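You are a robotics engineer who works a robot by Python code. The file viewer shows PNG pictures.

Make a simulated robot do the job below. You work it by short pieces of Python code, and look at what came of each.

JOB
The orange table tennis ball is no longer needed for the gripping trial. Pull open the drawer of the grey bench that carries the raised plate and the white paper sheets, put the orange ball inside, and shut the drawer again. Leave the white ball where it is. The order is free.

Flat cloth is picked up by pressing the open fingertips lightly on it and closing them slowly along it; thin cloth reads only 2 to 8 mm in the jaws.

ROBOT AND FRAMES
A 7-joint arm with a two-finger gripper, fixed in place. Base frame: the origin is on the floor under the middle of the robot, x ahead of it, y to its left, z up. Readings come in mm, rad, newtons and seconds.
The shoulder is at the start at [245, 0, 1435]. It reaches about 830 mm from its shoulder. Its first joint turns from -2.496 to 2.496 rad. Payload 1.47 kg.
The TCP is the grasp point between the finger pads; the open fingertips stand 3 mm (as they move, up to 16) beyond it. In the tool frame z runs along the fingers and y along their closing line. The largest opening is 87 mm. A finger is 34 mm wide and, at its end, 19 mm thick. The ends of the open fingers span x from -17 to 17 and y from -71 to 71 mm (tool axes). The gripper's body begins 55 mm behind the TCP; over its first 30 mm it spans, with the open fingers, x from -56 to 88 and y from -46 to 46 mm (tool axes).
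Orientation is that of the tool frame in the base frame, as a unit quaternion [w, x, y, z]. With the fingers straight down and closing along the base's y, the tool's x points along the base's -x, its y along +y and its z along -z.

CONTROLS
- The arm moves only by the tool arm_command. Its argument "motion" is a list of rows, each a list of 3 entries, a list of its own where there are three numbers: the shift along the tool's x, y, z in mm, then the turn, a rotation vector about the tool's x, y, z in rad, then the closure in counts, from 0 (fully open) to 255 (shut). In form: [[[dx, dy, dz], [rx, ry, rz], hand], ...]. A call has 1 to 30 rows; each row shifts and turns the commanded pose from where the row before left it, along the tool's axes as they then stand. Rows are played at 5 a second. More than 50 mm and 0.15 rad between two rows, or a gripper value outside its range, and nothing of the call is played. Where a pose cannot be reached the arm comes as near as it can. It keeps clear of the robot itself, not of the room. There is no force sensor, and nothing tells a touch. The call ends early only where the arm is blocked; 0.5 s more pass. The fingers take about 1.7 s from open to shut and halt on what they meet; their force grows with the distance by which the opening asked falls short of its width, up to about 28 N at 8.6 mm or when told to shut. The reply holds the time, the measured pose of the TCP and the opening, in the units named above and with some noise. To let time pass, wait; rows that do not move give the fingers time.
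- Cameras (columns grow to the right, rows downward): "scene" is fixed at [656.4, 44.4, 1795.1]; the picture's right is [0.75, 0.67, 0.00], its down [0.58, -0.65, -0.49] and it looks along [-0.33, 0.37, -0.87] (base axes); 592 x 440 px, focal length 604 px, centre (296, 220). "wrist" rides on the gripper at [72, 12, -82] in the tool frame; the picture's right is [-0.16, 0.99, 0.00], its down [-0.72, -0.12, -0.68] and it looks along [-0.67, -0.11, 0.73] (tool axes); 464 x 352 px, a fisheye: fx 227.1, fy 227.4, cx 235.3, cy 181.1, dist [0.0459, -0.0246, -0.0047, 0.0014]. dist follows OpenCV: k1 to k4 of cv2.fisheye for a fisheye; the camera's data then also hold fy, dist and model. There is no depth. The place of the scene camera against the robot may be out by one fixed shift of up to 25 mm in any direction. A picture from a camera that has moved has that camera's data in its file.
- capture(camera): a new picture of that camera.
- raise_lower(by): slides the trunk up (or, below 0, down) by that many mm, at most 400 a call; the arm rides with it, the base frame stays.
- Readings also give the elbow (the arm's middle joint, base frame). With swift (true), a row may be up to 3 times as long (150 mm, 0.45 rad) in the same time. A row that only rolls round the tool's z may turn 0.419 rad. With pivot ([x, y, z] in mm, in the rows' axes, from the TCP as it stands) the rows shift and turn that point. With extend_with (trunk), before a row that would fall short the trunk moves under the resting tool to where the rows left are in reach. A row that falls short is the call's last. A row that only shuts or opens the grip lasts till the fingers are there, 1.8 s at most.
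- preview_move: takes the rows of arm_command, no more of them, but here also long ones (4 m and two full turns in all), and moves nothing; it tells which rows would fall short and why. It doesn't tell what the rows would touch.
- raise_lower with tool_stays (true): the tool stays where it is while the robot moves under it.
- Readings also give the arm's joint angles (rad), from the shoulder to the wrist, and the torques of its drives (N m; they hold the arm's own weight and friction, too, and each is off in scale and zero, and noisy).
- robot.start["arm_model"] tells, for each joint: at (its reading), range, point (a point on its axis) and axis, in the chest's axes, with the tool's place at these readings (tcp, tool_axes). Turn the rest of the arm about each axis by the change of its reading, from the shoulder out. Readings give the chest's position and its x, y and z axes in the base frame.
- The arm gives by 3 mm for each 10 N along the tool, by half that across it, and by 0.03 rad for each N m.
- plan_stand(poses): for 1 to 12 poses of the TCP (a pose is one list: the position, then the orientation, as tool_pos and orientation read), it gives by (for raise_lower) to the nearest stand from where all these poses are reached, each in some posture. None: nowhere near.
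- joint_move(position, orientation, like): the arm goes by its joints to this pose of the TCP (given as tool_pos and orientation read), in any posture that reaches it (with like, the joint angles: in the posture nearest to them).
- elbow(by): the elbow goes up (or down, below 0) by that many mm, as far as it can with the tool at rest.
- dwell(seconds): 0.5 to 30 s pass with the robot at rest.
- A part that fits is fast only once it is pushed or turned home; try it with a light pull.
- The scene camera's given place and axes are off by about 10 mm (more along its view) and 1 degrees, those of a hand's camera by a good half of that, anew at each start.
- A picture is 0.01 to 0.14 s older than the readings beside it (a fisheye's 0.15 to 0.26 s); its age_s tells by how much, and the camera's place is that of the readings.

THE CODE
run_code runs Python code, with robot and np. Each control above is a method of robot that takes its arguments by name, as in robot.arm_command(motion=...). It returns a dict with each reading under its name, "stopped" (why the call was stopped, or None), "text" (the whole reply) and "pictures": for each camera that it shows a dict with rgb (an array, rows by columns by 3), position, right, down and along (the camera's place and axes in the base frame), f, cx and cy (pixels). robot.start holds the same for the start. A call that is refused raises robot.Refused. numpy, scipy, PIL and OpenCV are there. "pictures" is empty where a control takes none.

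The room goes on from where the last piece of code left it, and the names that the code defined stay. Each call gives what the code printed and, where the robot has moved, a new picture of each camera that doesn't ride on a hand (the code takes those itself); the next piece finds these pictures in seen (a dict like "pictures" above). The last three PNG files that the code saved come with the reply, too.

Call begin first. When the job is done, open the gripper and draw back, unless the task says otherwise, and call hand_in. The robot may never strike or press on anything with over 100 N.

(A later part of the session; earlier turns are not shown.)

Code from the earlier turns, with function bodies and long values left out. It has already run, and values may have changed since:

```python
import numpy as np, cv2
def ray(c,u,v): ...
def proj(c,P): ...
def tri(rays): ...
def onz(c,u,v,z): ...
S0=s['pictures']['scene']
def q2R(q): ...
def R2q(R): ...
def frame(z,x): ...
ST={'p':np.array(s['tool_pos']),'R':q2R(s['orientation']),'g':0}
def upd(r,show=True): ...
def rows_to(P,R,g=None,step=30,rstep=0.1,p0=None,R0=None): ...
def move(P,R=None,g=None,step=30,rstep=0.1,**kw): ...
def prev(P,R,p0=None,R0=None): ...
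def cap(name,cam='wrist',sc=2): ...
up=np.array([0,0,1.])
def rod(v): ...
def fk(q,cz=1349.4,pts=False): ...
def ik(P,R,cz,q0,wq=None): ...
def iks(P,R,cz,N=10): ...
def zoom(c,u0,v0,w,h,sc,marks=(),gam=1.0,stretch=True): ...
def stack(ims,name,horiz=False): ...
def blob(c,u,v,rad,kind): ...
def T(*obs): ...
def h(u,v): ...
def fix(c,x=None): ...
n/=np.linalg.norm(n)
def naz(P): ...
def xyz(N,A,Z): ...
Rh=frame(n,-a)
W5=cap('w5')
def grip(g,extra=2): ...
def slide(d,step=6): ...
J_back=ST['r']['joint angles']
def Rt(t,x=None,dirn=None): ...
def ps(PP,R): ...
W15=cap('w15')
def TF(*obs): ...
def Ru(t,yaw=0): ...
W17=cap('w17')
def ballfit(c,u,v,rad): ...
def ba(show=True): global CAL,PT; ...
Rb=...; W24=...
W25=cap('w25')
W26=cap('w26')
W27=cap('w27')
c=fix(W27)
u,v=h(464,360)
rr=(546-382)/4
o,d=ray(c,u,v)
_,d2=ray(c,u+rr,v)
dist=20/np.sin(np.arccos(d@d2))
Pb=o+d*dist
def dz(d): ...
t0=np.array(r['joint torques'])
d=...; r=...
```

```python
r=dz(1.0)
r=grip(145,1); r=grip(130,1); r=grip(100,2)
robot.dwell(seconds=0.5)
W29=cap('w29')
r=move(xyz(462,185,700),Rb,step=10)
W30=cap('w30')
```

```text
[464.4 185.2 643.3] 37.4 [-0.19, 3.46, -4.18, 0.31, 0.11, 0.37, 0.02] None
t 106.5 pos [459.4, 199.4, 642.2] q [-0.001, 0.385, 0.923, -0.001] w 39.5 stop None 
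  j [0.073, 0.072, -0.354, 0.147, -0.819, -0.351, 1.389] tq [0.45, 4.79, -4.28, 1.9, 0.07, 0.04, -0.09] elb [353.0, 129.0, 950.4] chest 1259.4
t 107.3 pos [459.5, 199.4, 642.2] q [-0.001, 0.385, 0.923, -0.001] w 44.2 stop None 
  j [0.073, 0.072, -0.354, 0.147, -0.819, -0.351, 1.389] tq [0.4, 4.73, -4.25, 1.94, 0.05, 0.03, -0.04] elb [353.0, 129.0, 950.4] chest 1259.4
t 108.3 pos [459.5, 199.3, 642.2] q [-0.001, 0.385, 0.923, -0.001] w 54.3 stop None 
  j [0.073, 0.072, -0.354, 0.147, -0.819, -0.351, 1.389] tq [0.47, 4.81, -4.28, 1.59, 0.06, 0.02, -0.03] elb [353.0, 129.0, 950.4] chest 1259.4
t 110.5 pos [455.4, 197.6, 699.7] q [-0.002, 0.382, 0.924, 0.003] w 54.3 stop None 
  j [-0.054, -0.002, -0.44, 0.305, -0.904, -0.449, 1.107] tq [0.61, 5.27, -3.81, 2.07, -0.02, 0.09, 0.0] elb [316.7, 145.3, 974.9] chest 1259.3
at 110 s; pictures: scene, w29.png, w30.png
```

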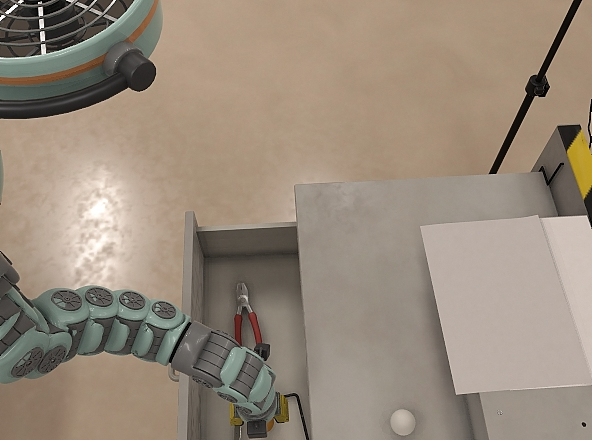

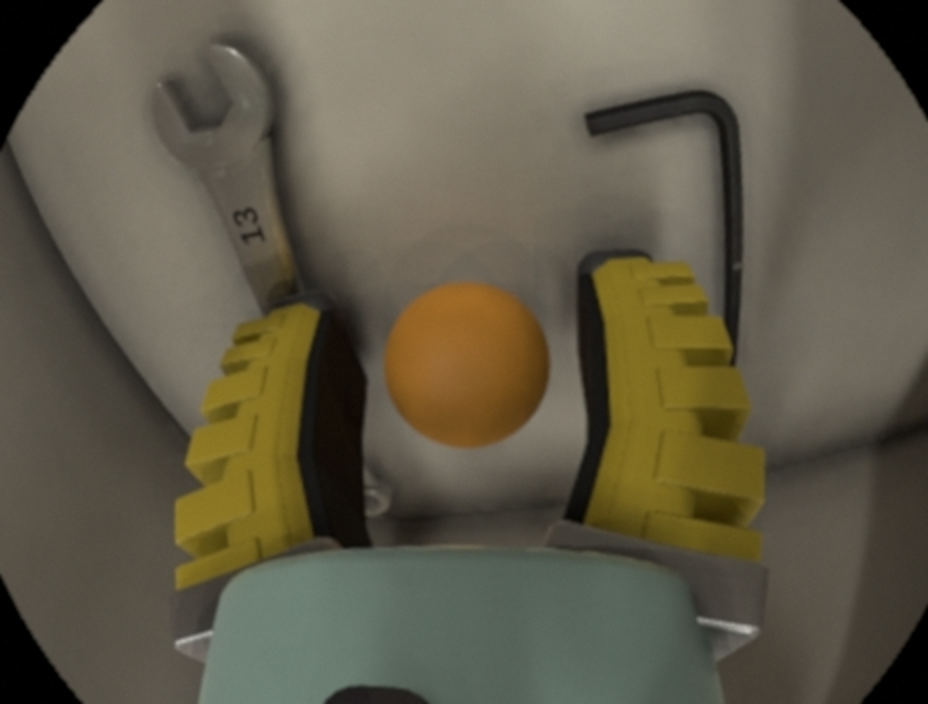

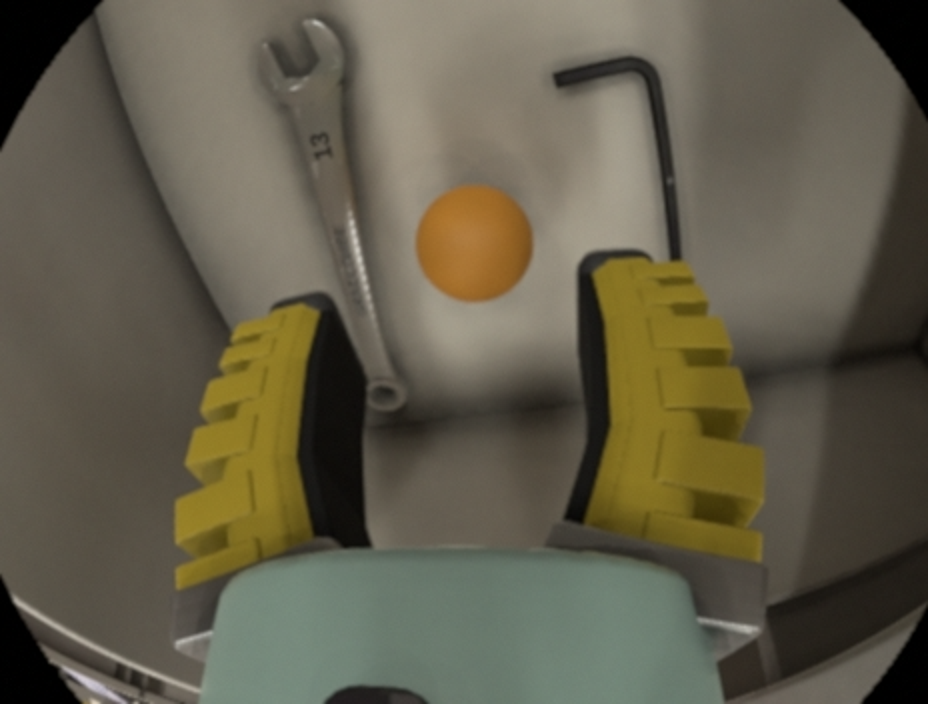

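```python
r=upd(robot.raise_lower(by=190))
r=move(xyz(450,120,950),Rb,step=20)
W31=cap('w31')
P1=xyz(420,59,994);P2=xyz(259,59,994)
rows=rows_to(P1,Rh,step=50,rstep=.14)+rows_to(P2,Rh,step=30,p0=P1,R0=Rh)
print(robot.preview_move(motion=rows)['text'])
```

```text
t 113.3 pos [456.8, 195.3, 889.9] q [-0.002, 0.382, 0.924, 0.003] w 54.3 stop None 
  j [-0.035, -0.005, -0.452, 0.305, -0.932, -0.447, 1.096] tq [-0.02, 4.53, -4.19, 1.88, -0.02, -0.01, -0.09] elb [313.6, 148.0, 1165.8] chest 1447.7
t 114.8 pos [401.6, 235.4, 948.7] q [0.0, 0.38, 0.925, -0.002] w 54.3 stop None 
  j [-0.489, -0.01, -0.524, 0.408, -1.047, -0.524, 1.213] tq [0.78, 5.73, -2.85, 1.64, 0.18, -0.01, 0.01] elb [260.7, 168.3, 1197.4] chest 1449.2
every row is in reach
at 115 s; pictures: scene, w31.png
```

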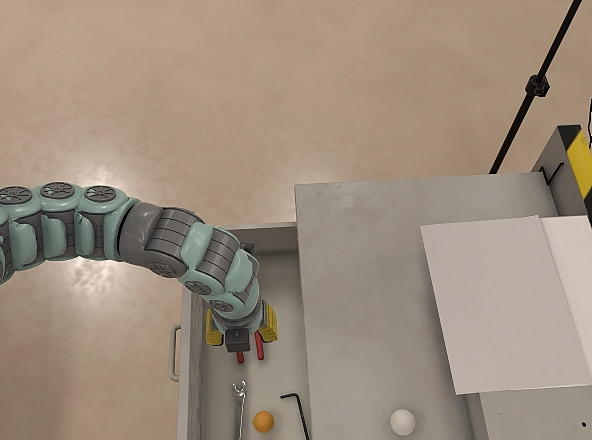

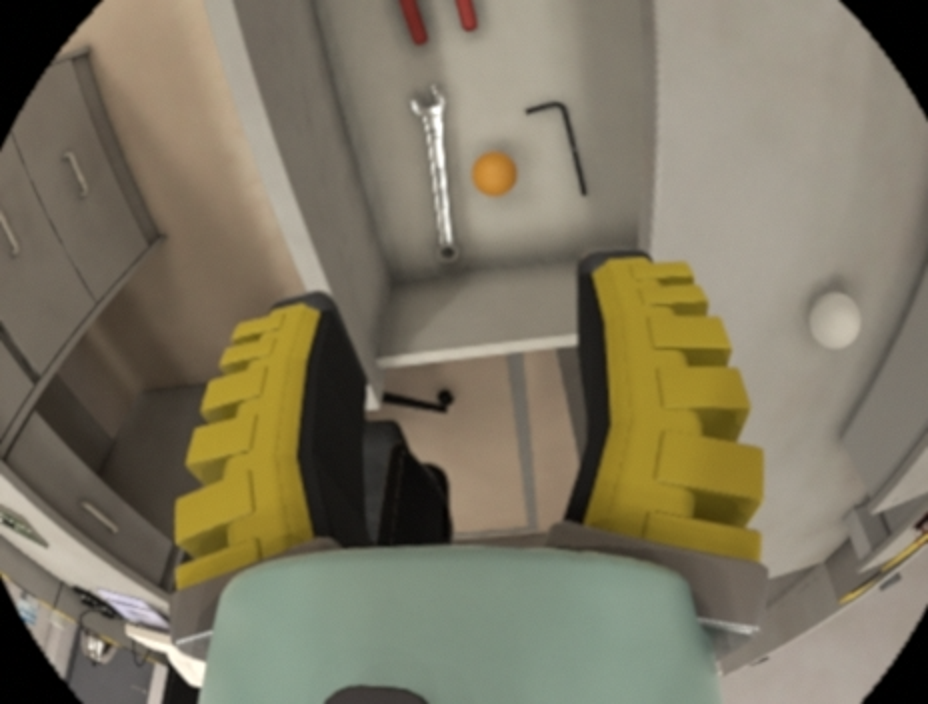

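```python
r=move(P1,Rh,g=110)
r=move(xyz(257,59,994),Rh,step=25)
print(naz(ST['p']),J_back)
r=upd(robot.raise_lower(by=-150))
print(naz(ST['p']))
W32=cap('w32')
```

```text
t 118.3 pos [340.9, 254.6, 995.2] q [0.276, 0.27, 0.652, 0.652] w 50.8 stop None 
  j [-0.75, -0.162, -0.227, 0.265, -0.284, 0.323, 1.319] tq [0.21, 0.69, -1.66, 3.54, -0.27, 0.94, 0.02] elb [130.9, 12.4, 1112.5] chest 1449.2
t 120.2 pos [222.3, 140.5, 994.1] q [0.267, 0.27, 0.655, 0.653] w 50.8 stop None 
  j [-0.929, -0.25, -0.23, 0.206, -0.176, 0.496, 1.25] tq [0.61, -4.11, -1.31, 2.28, -0.61, 1.01, -0.03] elb [77.2, -79.2, 1142.4] chest 1449.7
[256.5  58.2 994.1] [-1.681, -0.147, -0.335, 0.185, 0.466, 0.565, 0.969]
t 122.5 pos [221.4, 140.9, 846.0] q [0.268, 0.271, 0.654, 0.653] w 50.8 stop None 
  j [-0.939, -0.246, -0.232, 0.202, -0.166, 0.499, 1.244] tq [0.85, -2.86, -1.31, 2.27, -0.56, 0.99, -0.02] elb [78.9, -77.5, 993.8] chest 1300.8
[256.1  57.3 846. ]
at 123 s; pictures: scene, w32.png
```

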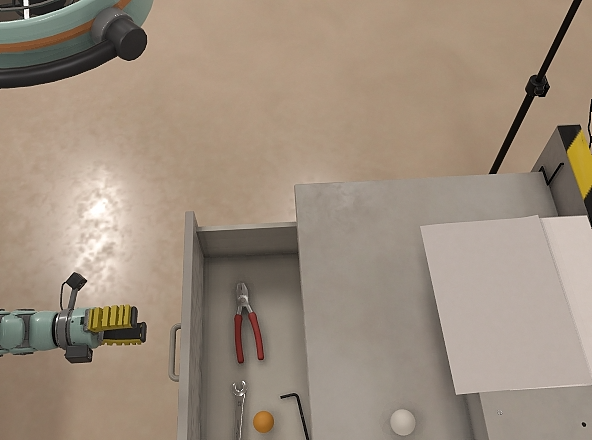

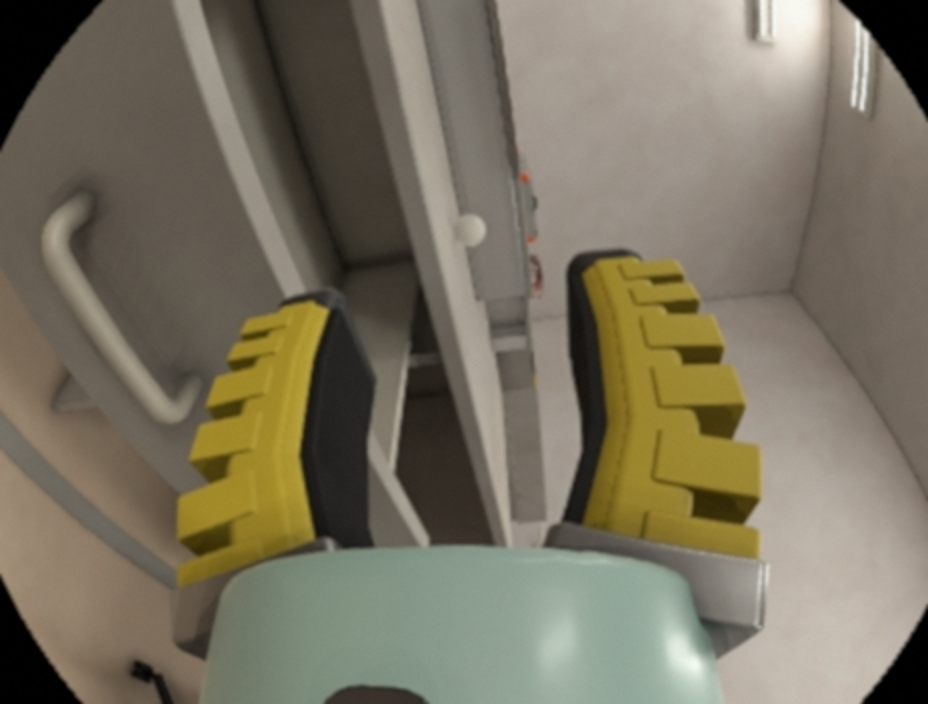

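```python
r=upd(robot.raise_lower(by=-152))
print(naz(ST['p']))
print(prev(xyz(575,59,694),Rh))
r=move(xyz(303,59,693.5),Rh,step=10)
print(naz(ST['p']))
W33=cap('w33')
```

```text
t 124.9 pos [222.0, 140.0, 692.5] q [0.269, 0.271, 0.654, 0.653] w 50.8 stop None 
  j [-0.942, -0.248, -0.234, 0.206, -0.168, 0.496, 1.244] tq [0.83, -3.21, -1.44, 2.17, -0.56, 1.0, -0.02] elb [78.5, -79.4, 839.6] chest 1147.3
[255.9  58.3 692.5]
every row is in reach
t 126.4 pos [255.8, 173.2, 694.0] q [0.269, 0.271, 0.654, 0.653] w 50.8 stop None 
  j [-0.944, -0.232, -0.241, 0.243, -0.166, 0.433, 1.25] tq [0.24, -2.07, -1.61, 2.62, -0.61, 1.01, -0.02] elb [87.8, -58.4, 837.5] chest 1147.3
[303.3  58.8 694. ]
at 126 s; pictures: scene, w33.png
```

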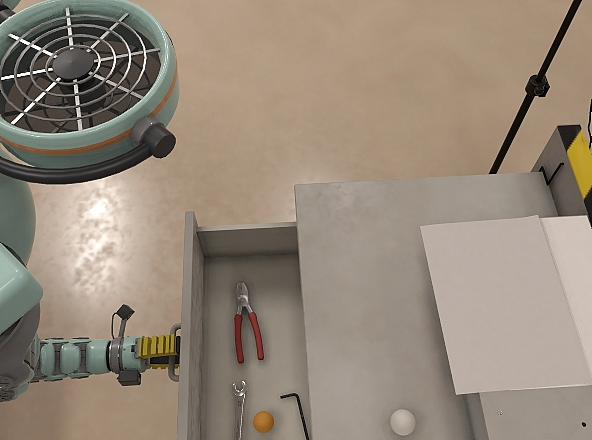

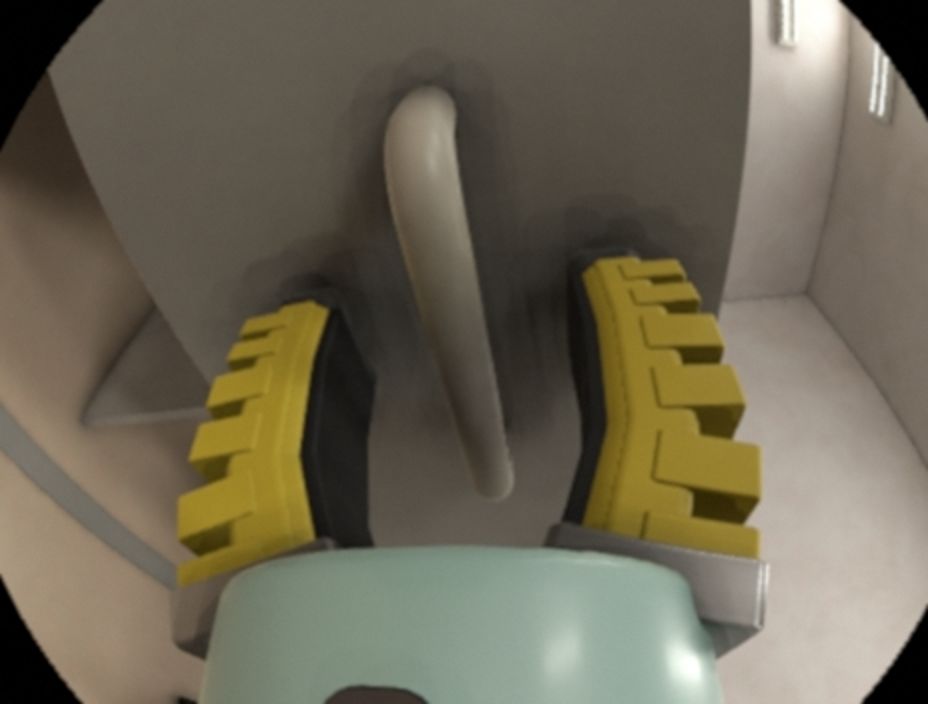

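```python
r=grip(255)
print(naz(ST['p']))
def push(ds):
    rows=[[[float(x) for x in ST['R'].T@(n*d)],[0,0,0],int(ST['g'])] for d in ds]
    r=robot.arm_command(motion=rows); upd(r,False); print(naz(ST['p']),r['grip_width'],r['joint torques'],r['stopped']); return r
r=push([1,2,3,4]+[5]*16+[4,3,2,1])
W34=cap('w34')
```

```text
t 127.9 pos [259.1, 174.5, 695.3] q [0.269, 0.27, 0.653, 0.655] w 0.2 stop None 
  j [-0.944, -0.232, -0.243, 0.246, -0.168, 0.431, 1.25] tq [-0.03, -7.53, -1.04, -2.9, -0.37, -0.55, 0.0] elb [93.4, -59.6, 834.4] chest 1147.3
[306.5  60.3 695.3]
[399.8  58.9 694.3] 0.0 [0.58, 4.02, -1.69, 3.49, -0.64, -0.08, -0.06] None
at 133 s; pictures: scene, w34.png
```

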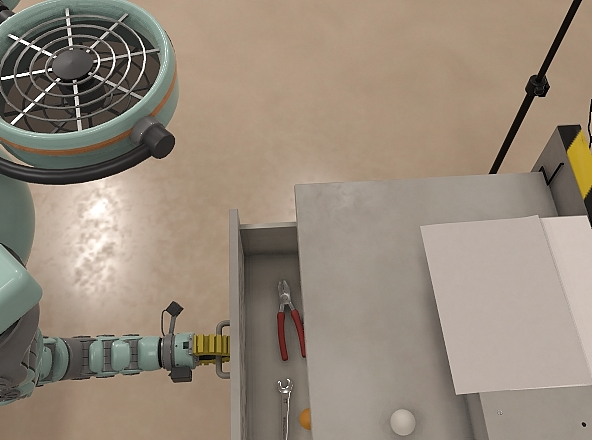

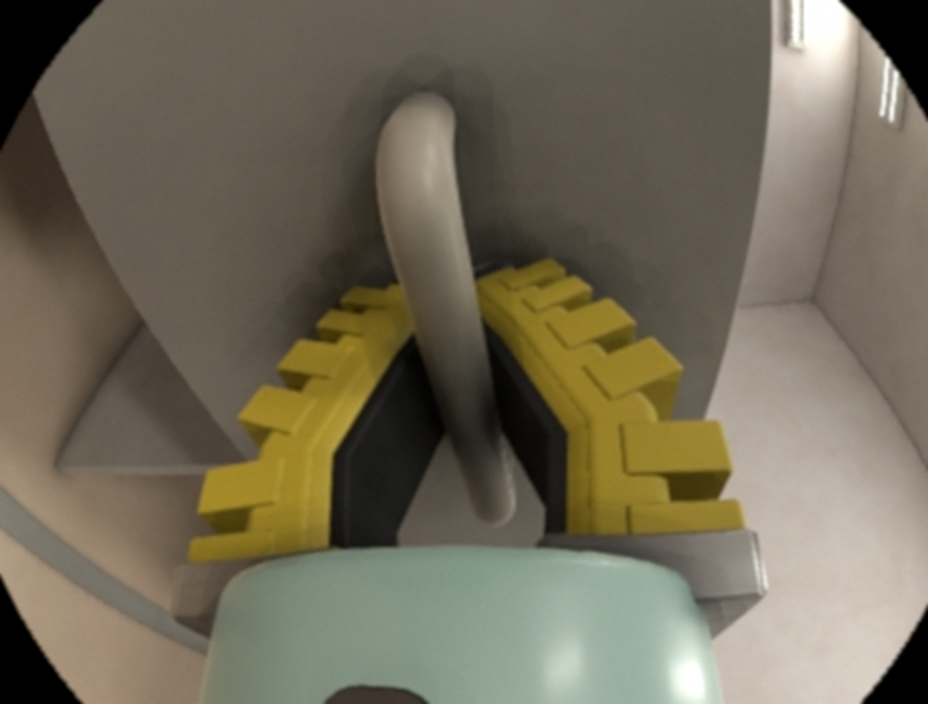

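```python
r=push([1,2,3,4]+[5]*11+[4,3,2,1])
r=push([1,2,3,4]+[5]*10+[4,3,2,1])
W35=cap('w35')
```

```text
[476.3  57.6 694.2] 0.0 [0.65, 7.7, -2.7, 4.8, -0.75, 0.5, -0.11] None
[547.3  58.5 693.9] 0.0 [0.0, 5.99, -2.94, 1.94, -0.75, -0.69, -0.04] None
at 141 s; pictures: scene, w35.png
```

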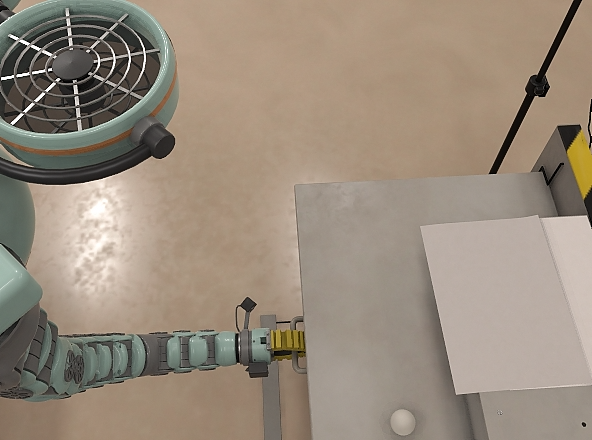

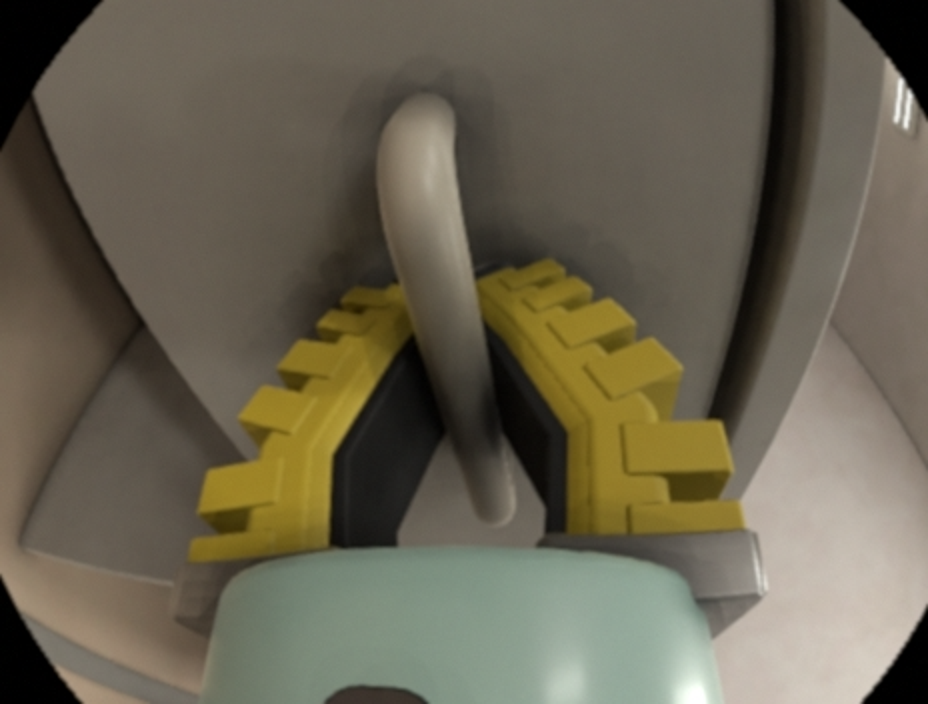

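```python
for i in range(8):
    r=push([2,2])
    if r['joint torques'][1]>14 or r['stopped'] or ST['p']@n>570: break
W36=cap('w36')
```

```text
[550.4  58.1 693.2] 0.0 [0.02, 8.12, -2.9, 3.93, -0.8, 0.06, -0.04] None
[554.9  58.7 693.1] 0.0 [0.35, 7.82, -2.06, 4.12, -0.52, 0.2, 0.01] None
[558.2  58.4 694.1] 0.0 [0.31, 6.5, -1.97, 2.63, -0.52, -0.51, -0.01] None
[560.8  58.4 693.3] 0.0 [0.36, 5.29, -1.98, 1.14, -0.5, -1.15, -0.03] None
[565.3  58.9 693.5] 0.0 [0.46, 6.37, -2.06, 1.95, -0.49, -0.75, -0.03] None
[565.5  59.  693.4] 0.0 [1.08, 12.56, -2.72, 1.95, -0.56, -2.73, -0.07] None
[565.9  58.9 693.4] 0.0 [1.94, 17.69, -1.88, 2.74, -0.3, -4.5, -0.08] None
at 146 s; pictures: scene, w36.png
```

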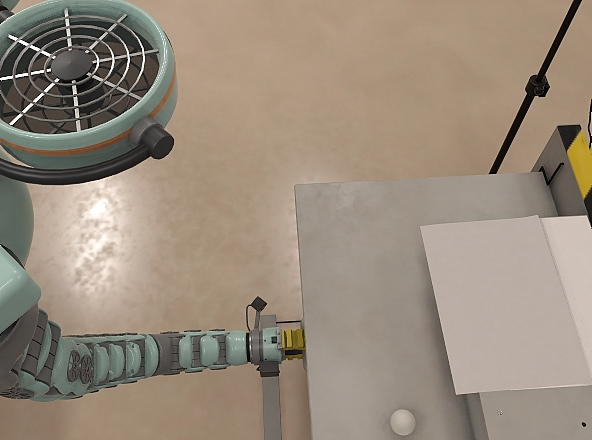

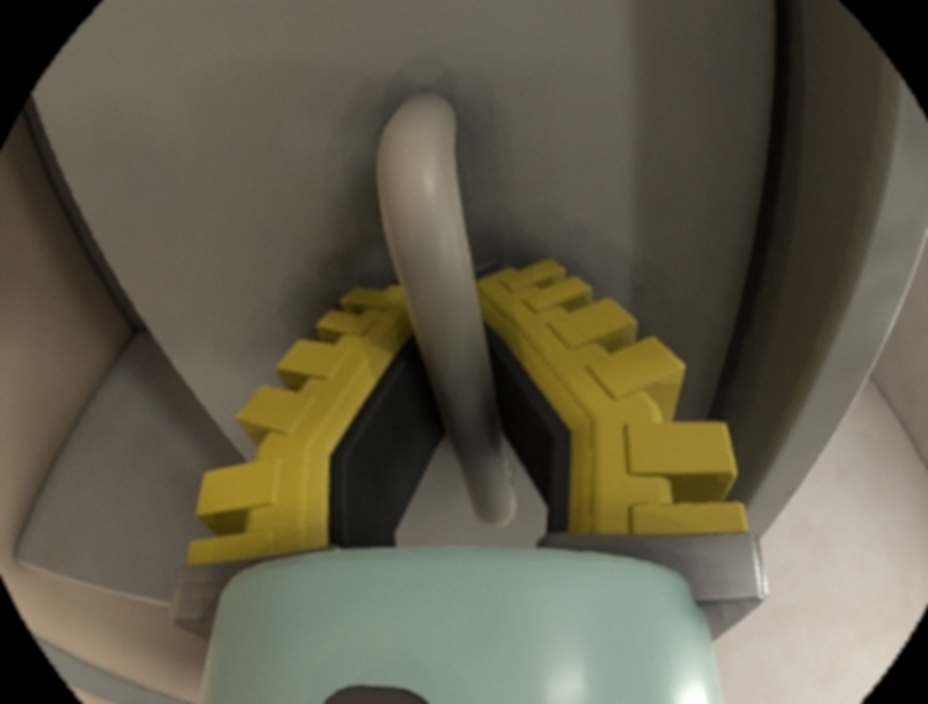

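```python
r=push([-3,-3])
r=grip(110)
print(naz(ST['p']))
r=move(xyz(505,59,693.5),Rh,step=10)
robot.dwell(seconds=0.5)
W37=cap('w37')
print(naz(ST['p']),{k:(proj(fix(W37),PT[k])*2).round(1).tolist() for k in ('hR','hL')})
r=move(xyz(420,59,694),Rh,g=0,step=15)
r=upd(robot.raise_lower(by=150))
robot.dwell(seconds=1.0)
W38=cap('w38')
stack([zoom(W5,60,50,80,120,6,[proj(fix(W5),PT[k]) for k in ('hR','hL','bR','bL')]),zoom(W38,60,50,80,120,6,[proj(fix(W38),PT[k]) for k in ('hR','hL','bR','bL')])],'z',True)
```

```text
[565.5  58.9 693.4] 0.0 [0.37, 9.48, -1.71, 1.87, -0.49, -1.26, 0.03] None
t 147.7 pos [439.5, 359.2, 692.7] q [0.268, 0.271, 0.655, 0.653] w 51.5 stop None 
  j [-0.73, 0.024, -0.197, 0.15, -0.033, 0.291, 1.201] tq [1.17, 18.01, -3.04, 11.89, -0.7, 1.91, -0.04] elb [242.5, 100.1, 795.9] chest 1147.5
[564.7  57.6 692.7]
t 149.4 pos [402.6, 320.6, 693.7] q [0.269, 0.269, 0.652, 0.656] w 51.0 stop None 
  j [-0.798, -0.054, -0.201, 0.218, -0.075, 0.286, 1.227] tq [0.85, 3.62, -1.9, 3.51, -0.41, 1.01, -0.08] elb [197.9, 58.6, 796.9] chest 1148.3
[511.3  58.7 693.7] {'hR': [488.5, 376.1], 'hL': [433.3, 91.2]}
t 151.6 pos [339.2, 255.0, 696.5] q [0.269, 0.269, 0.654, 0.654] w 87.3 stop None 
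  j [-0.89, -0.154, -0.223, 0.269, -0.124, 0.319, 1.243] tq [0.25, 2.23, -1.61, 3.19, -0.5, 1.02, 0.02] elb [141.6, 1.0, 807.3] chest 1148.4
t 153.9 pos [338.5, 255.3, 844.8] q [0.27, 0.27, 0.653, 0.654] w 87.3 stop None 
  j [-0.869, -0.154, -0.225, 0.269, -0.15, 0.319, 1.257] tq [-0.08, 0.69, -1.87, 3.36, -0.52, 0.96, -0.06] elb [137.7, 5.5, 957.3] chest 1297.8
at 155 s; pictures: scene, w37.png, w38.png, z.png
```

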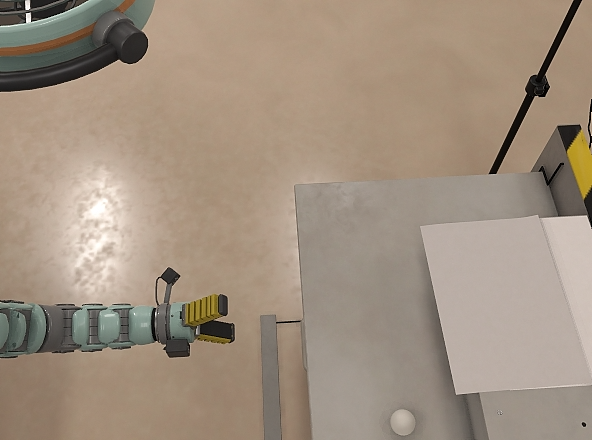

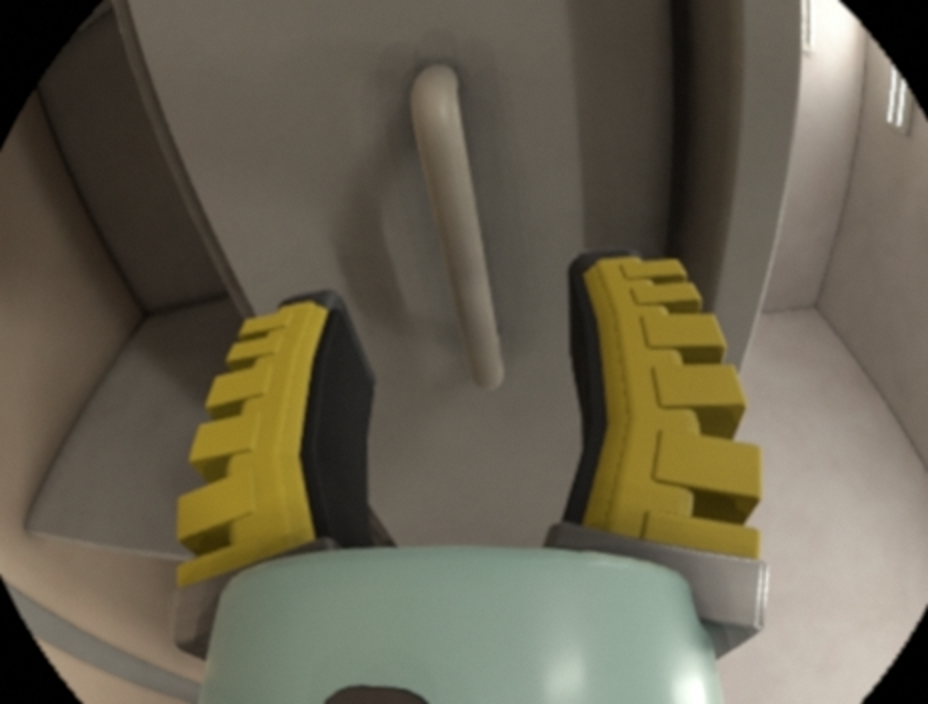

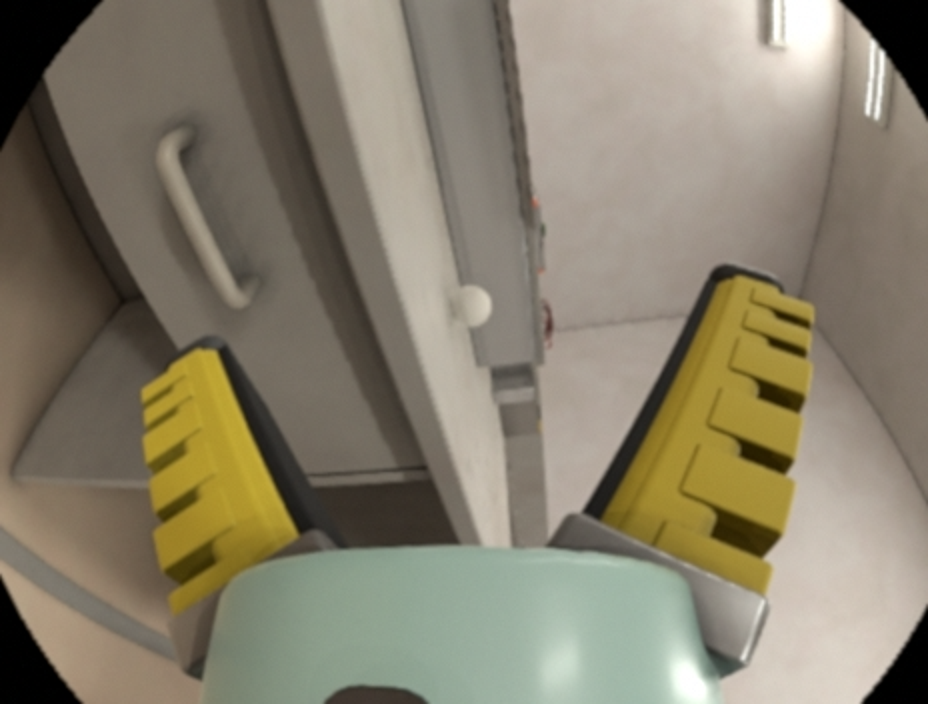

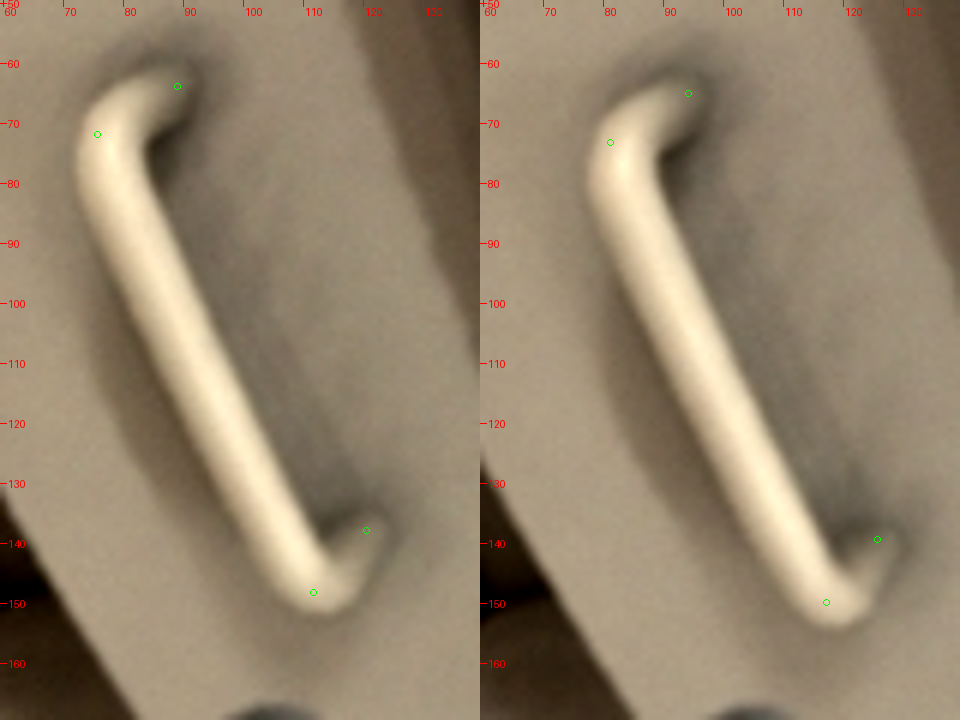

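```python
r=upd(robot.raise_lower(by=150))
robot.dwell(seconds=2)
SE=robot.capture(camera='scene')['pictures']['scene']
stack([zoom(S0,270,170,320,270,2,stretch=False),zoom(SE,270,170,320,270,2,stretch=False)],'z',True)
print(blob(S0,402,422,19,'w'),blob(SE,402,422,19,'w'))
```

```text
t 157.3 pos [339.2, 255.3, 995.5] q [0.27, 0.27, 0.653, 0.654] w 87.3 stop None 
  j [-0.871, -0.154, -0.223, 0.269, -0.145, 0.319, 1.253] tq [-0.1, 0.73, -1.92, 3.17, -0.54, 0.98, -0.05] elb [140.2, 1.9, 1105.0] chest 1445.9
(np.float64(401.9874739039666), np.float64(421.7390396659708), np.float64(12.347891944863939)) (np.float64(401.6188436830835), np.float64(421.55888650963595), np.float64(12.192240025845548))
at 159 s; pictures: scene, z.png
```

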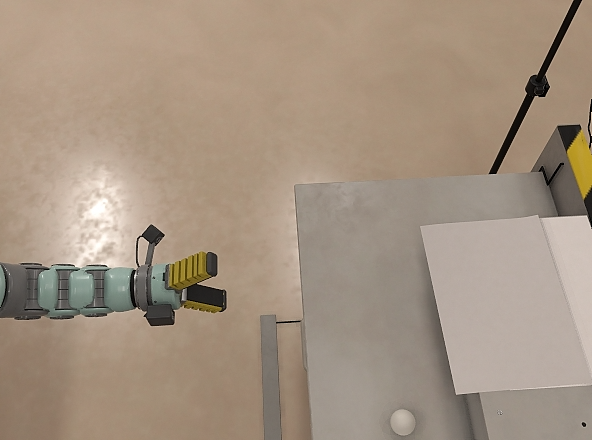

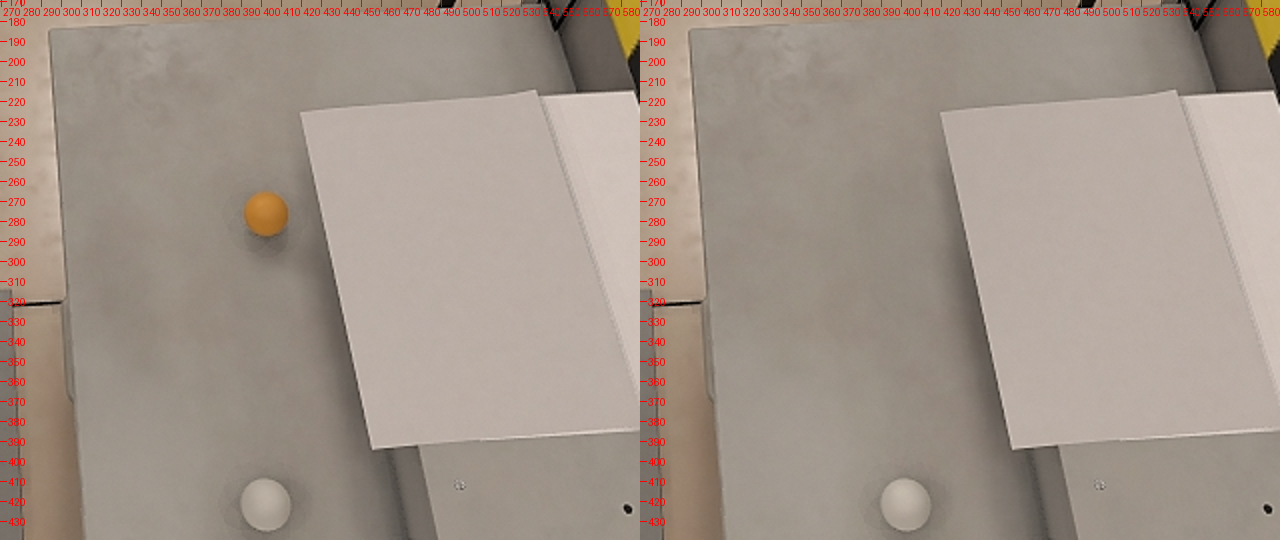

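Request:
hand_in()

```text
Handed in.
```

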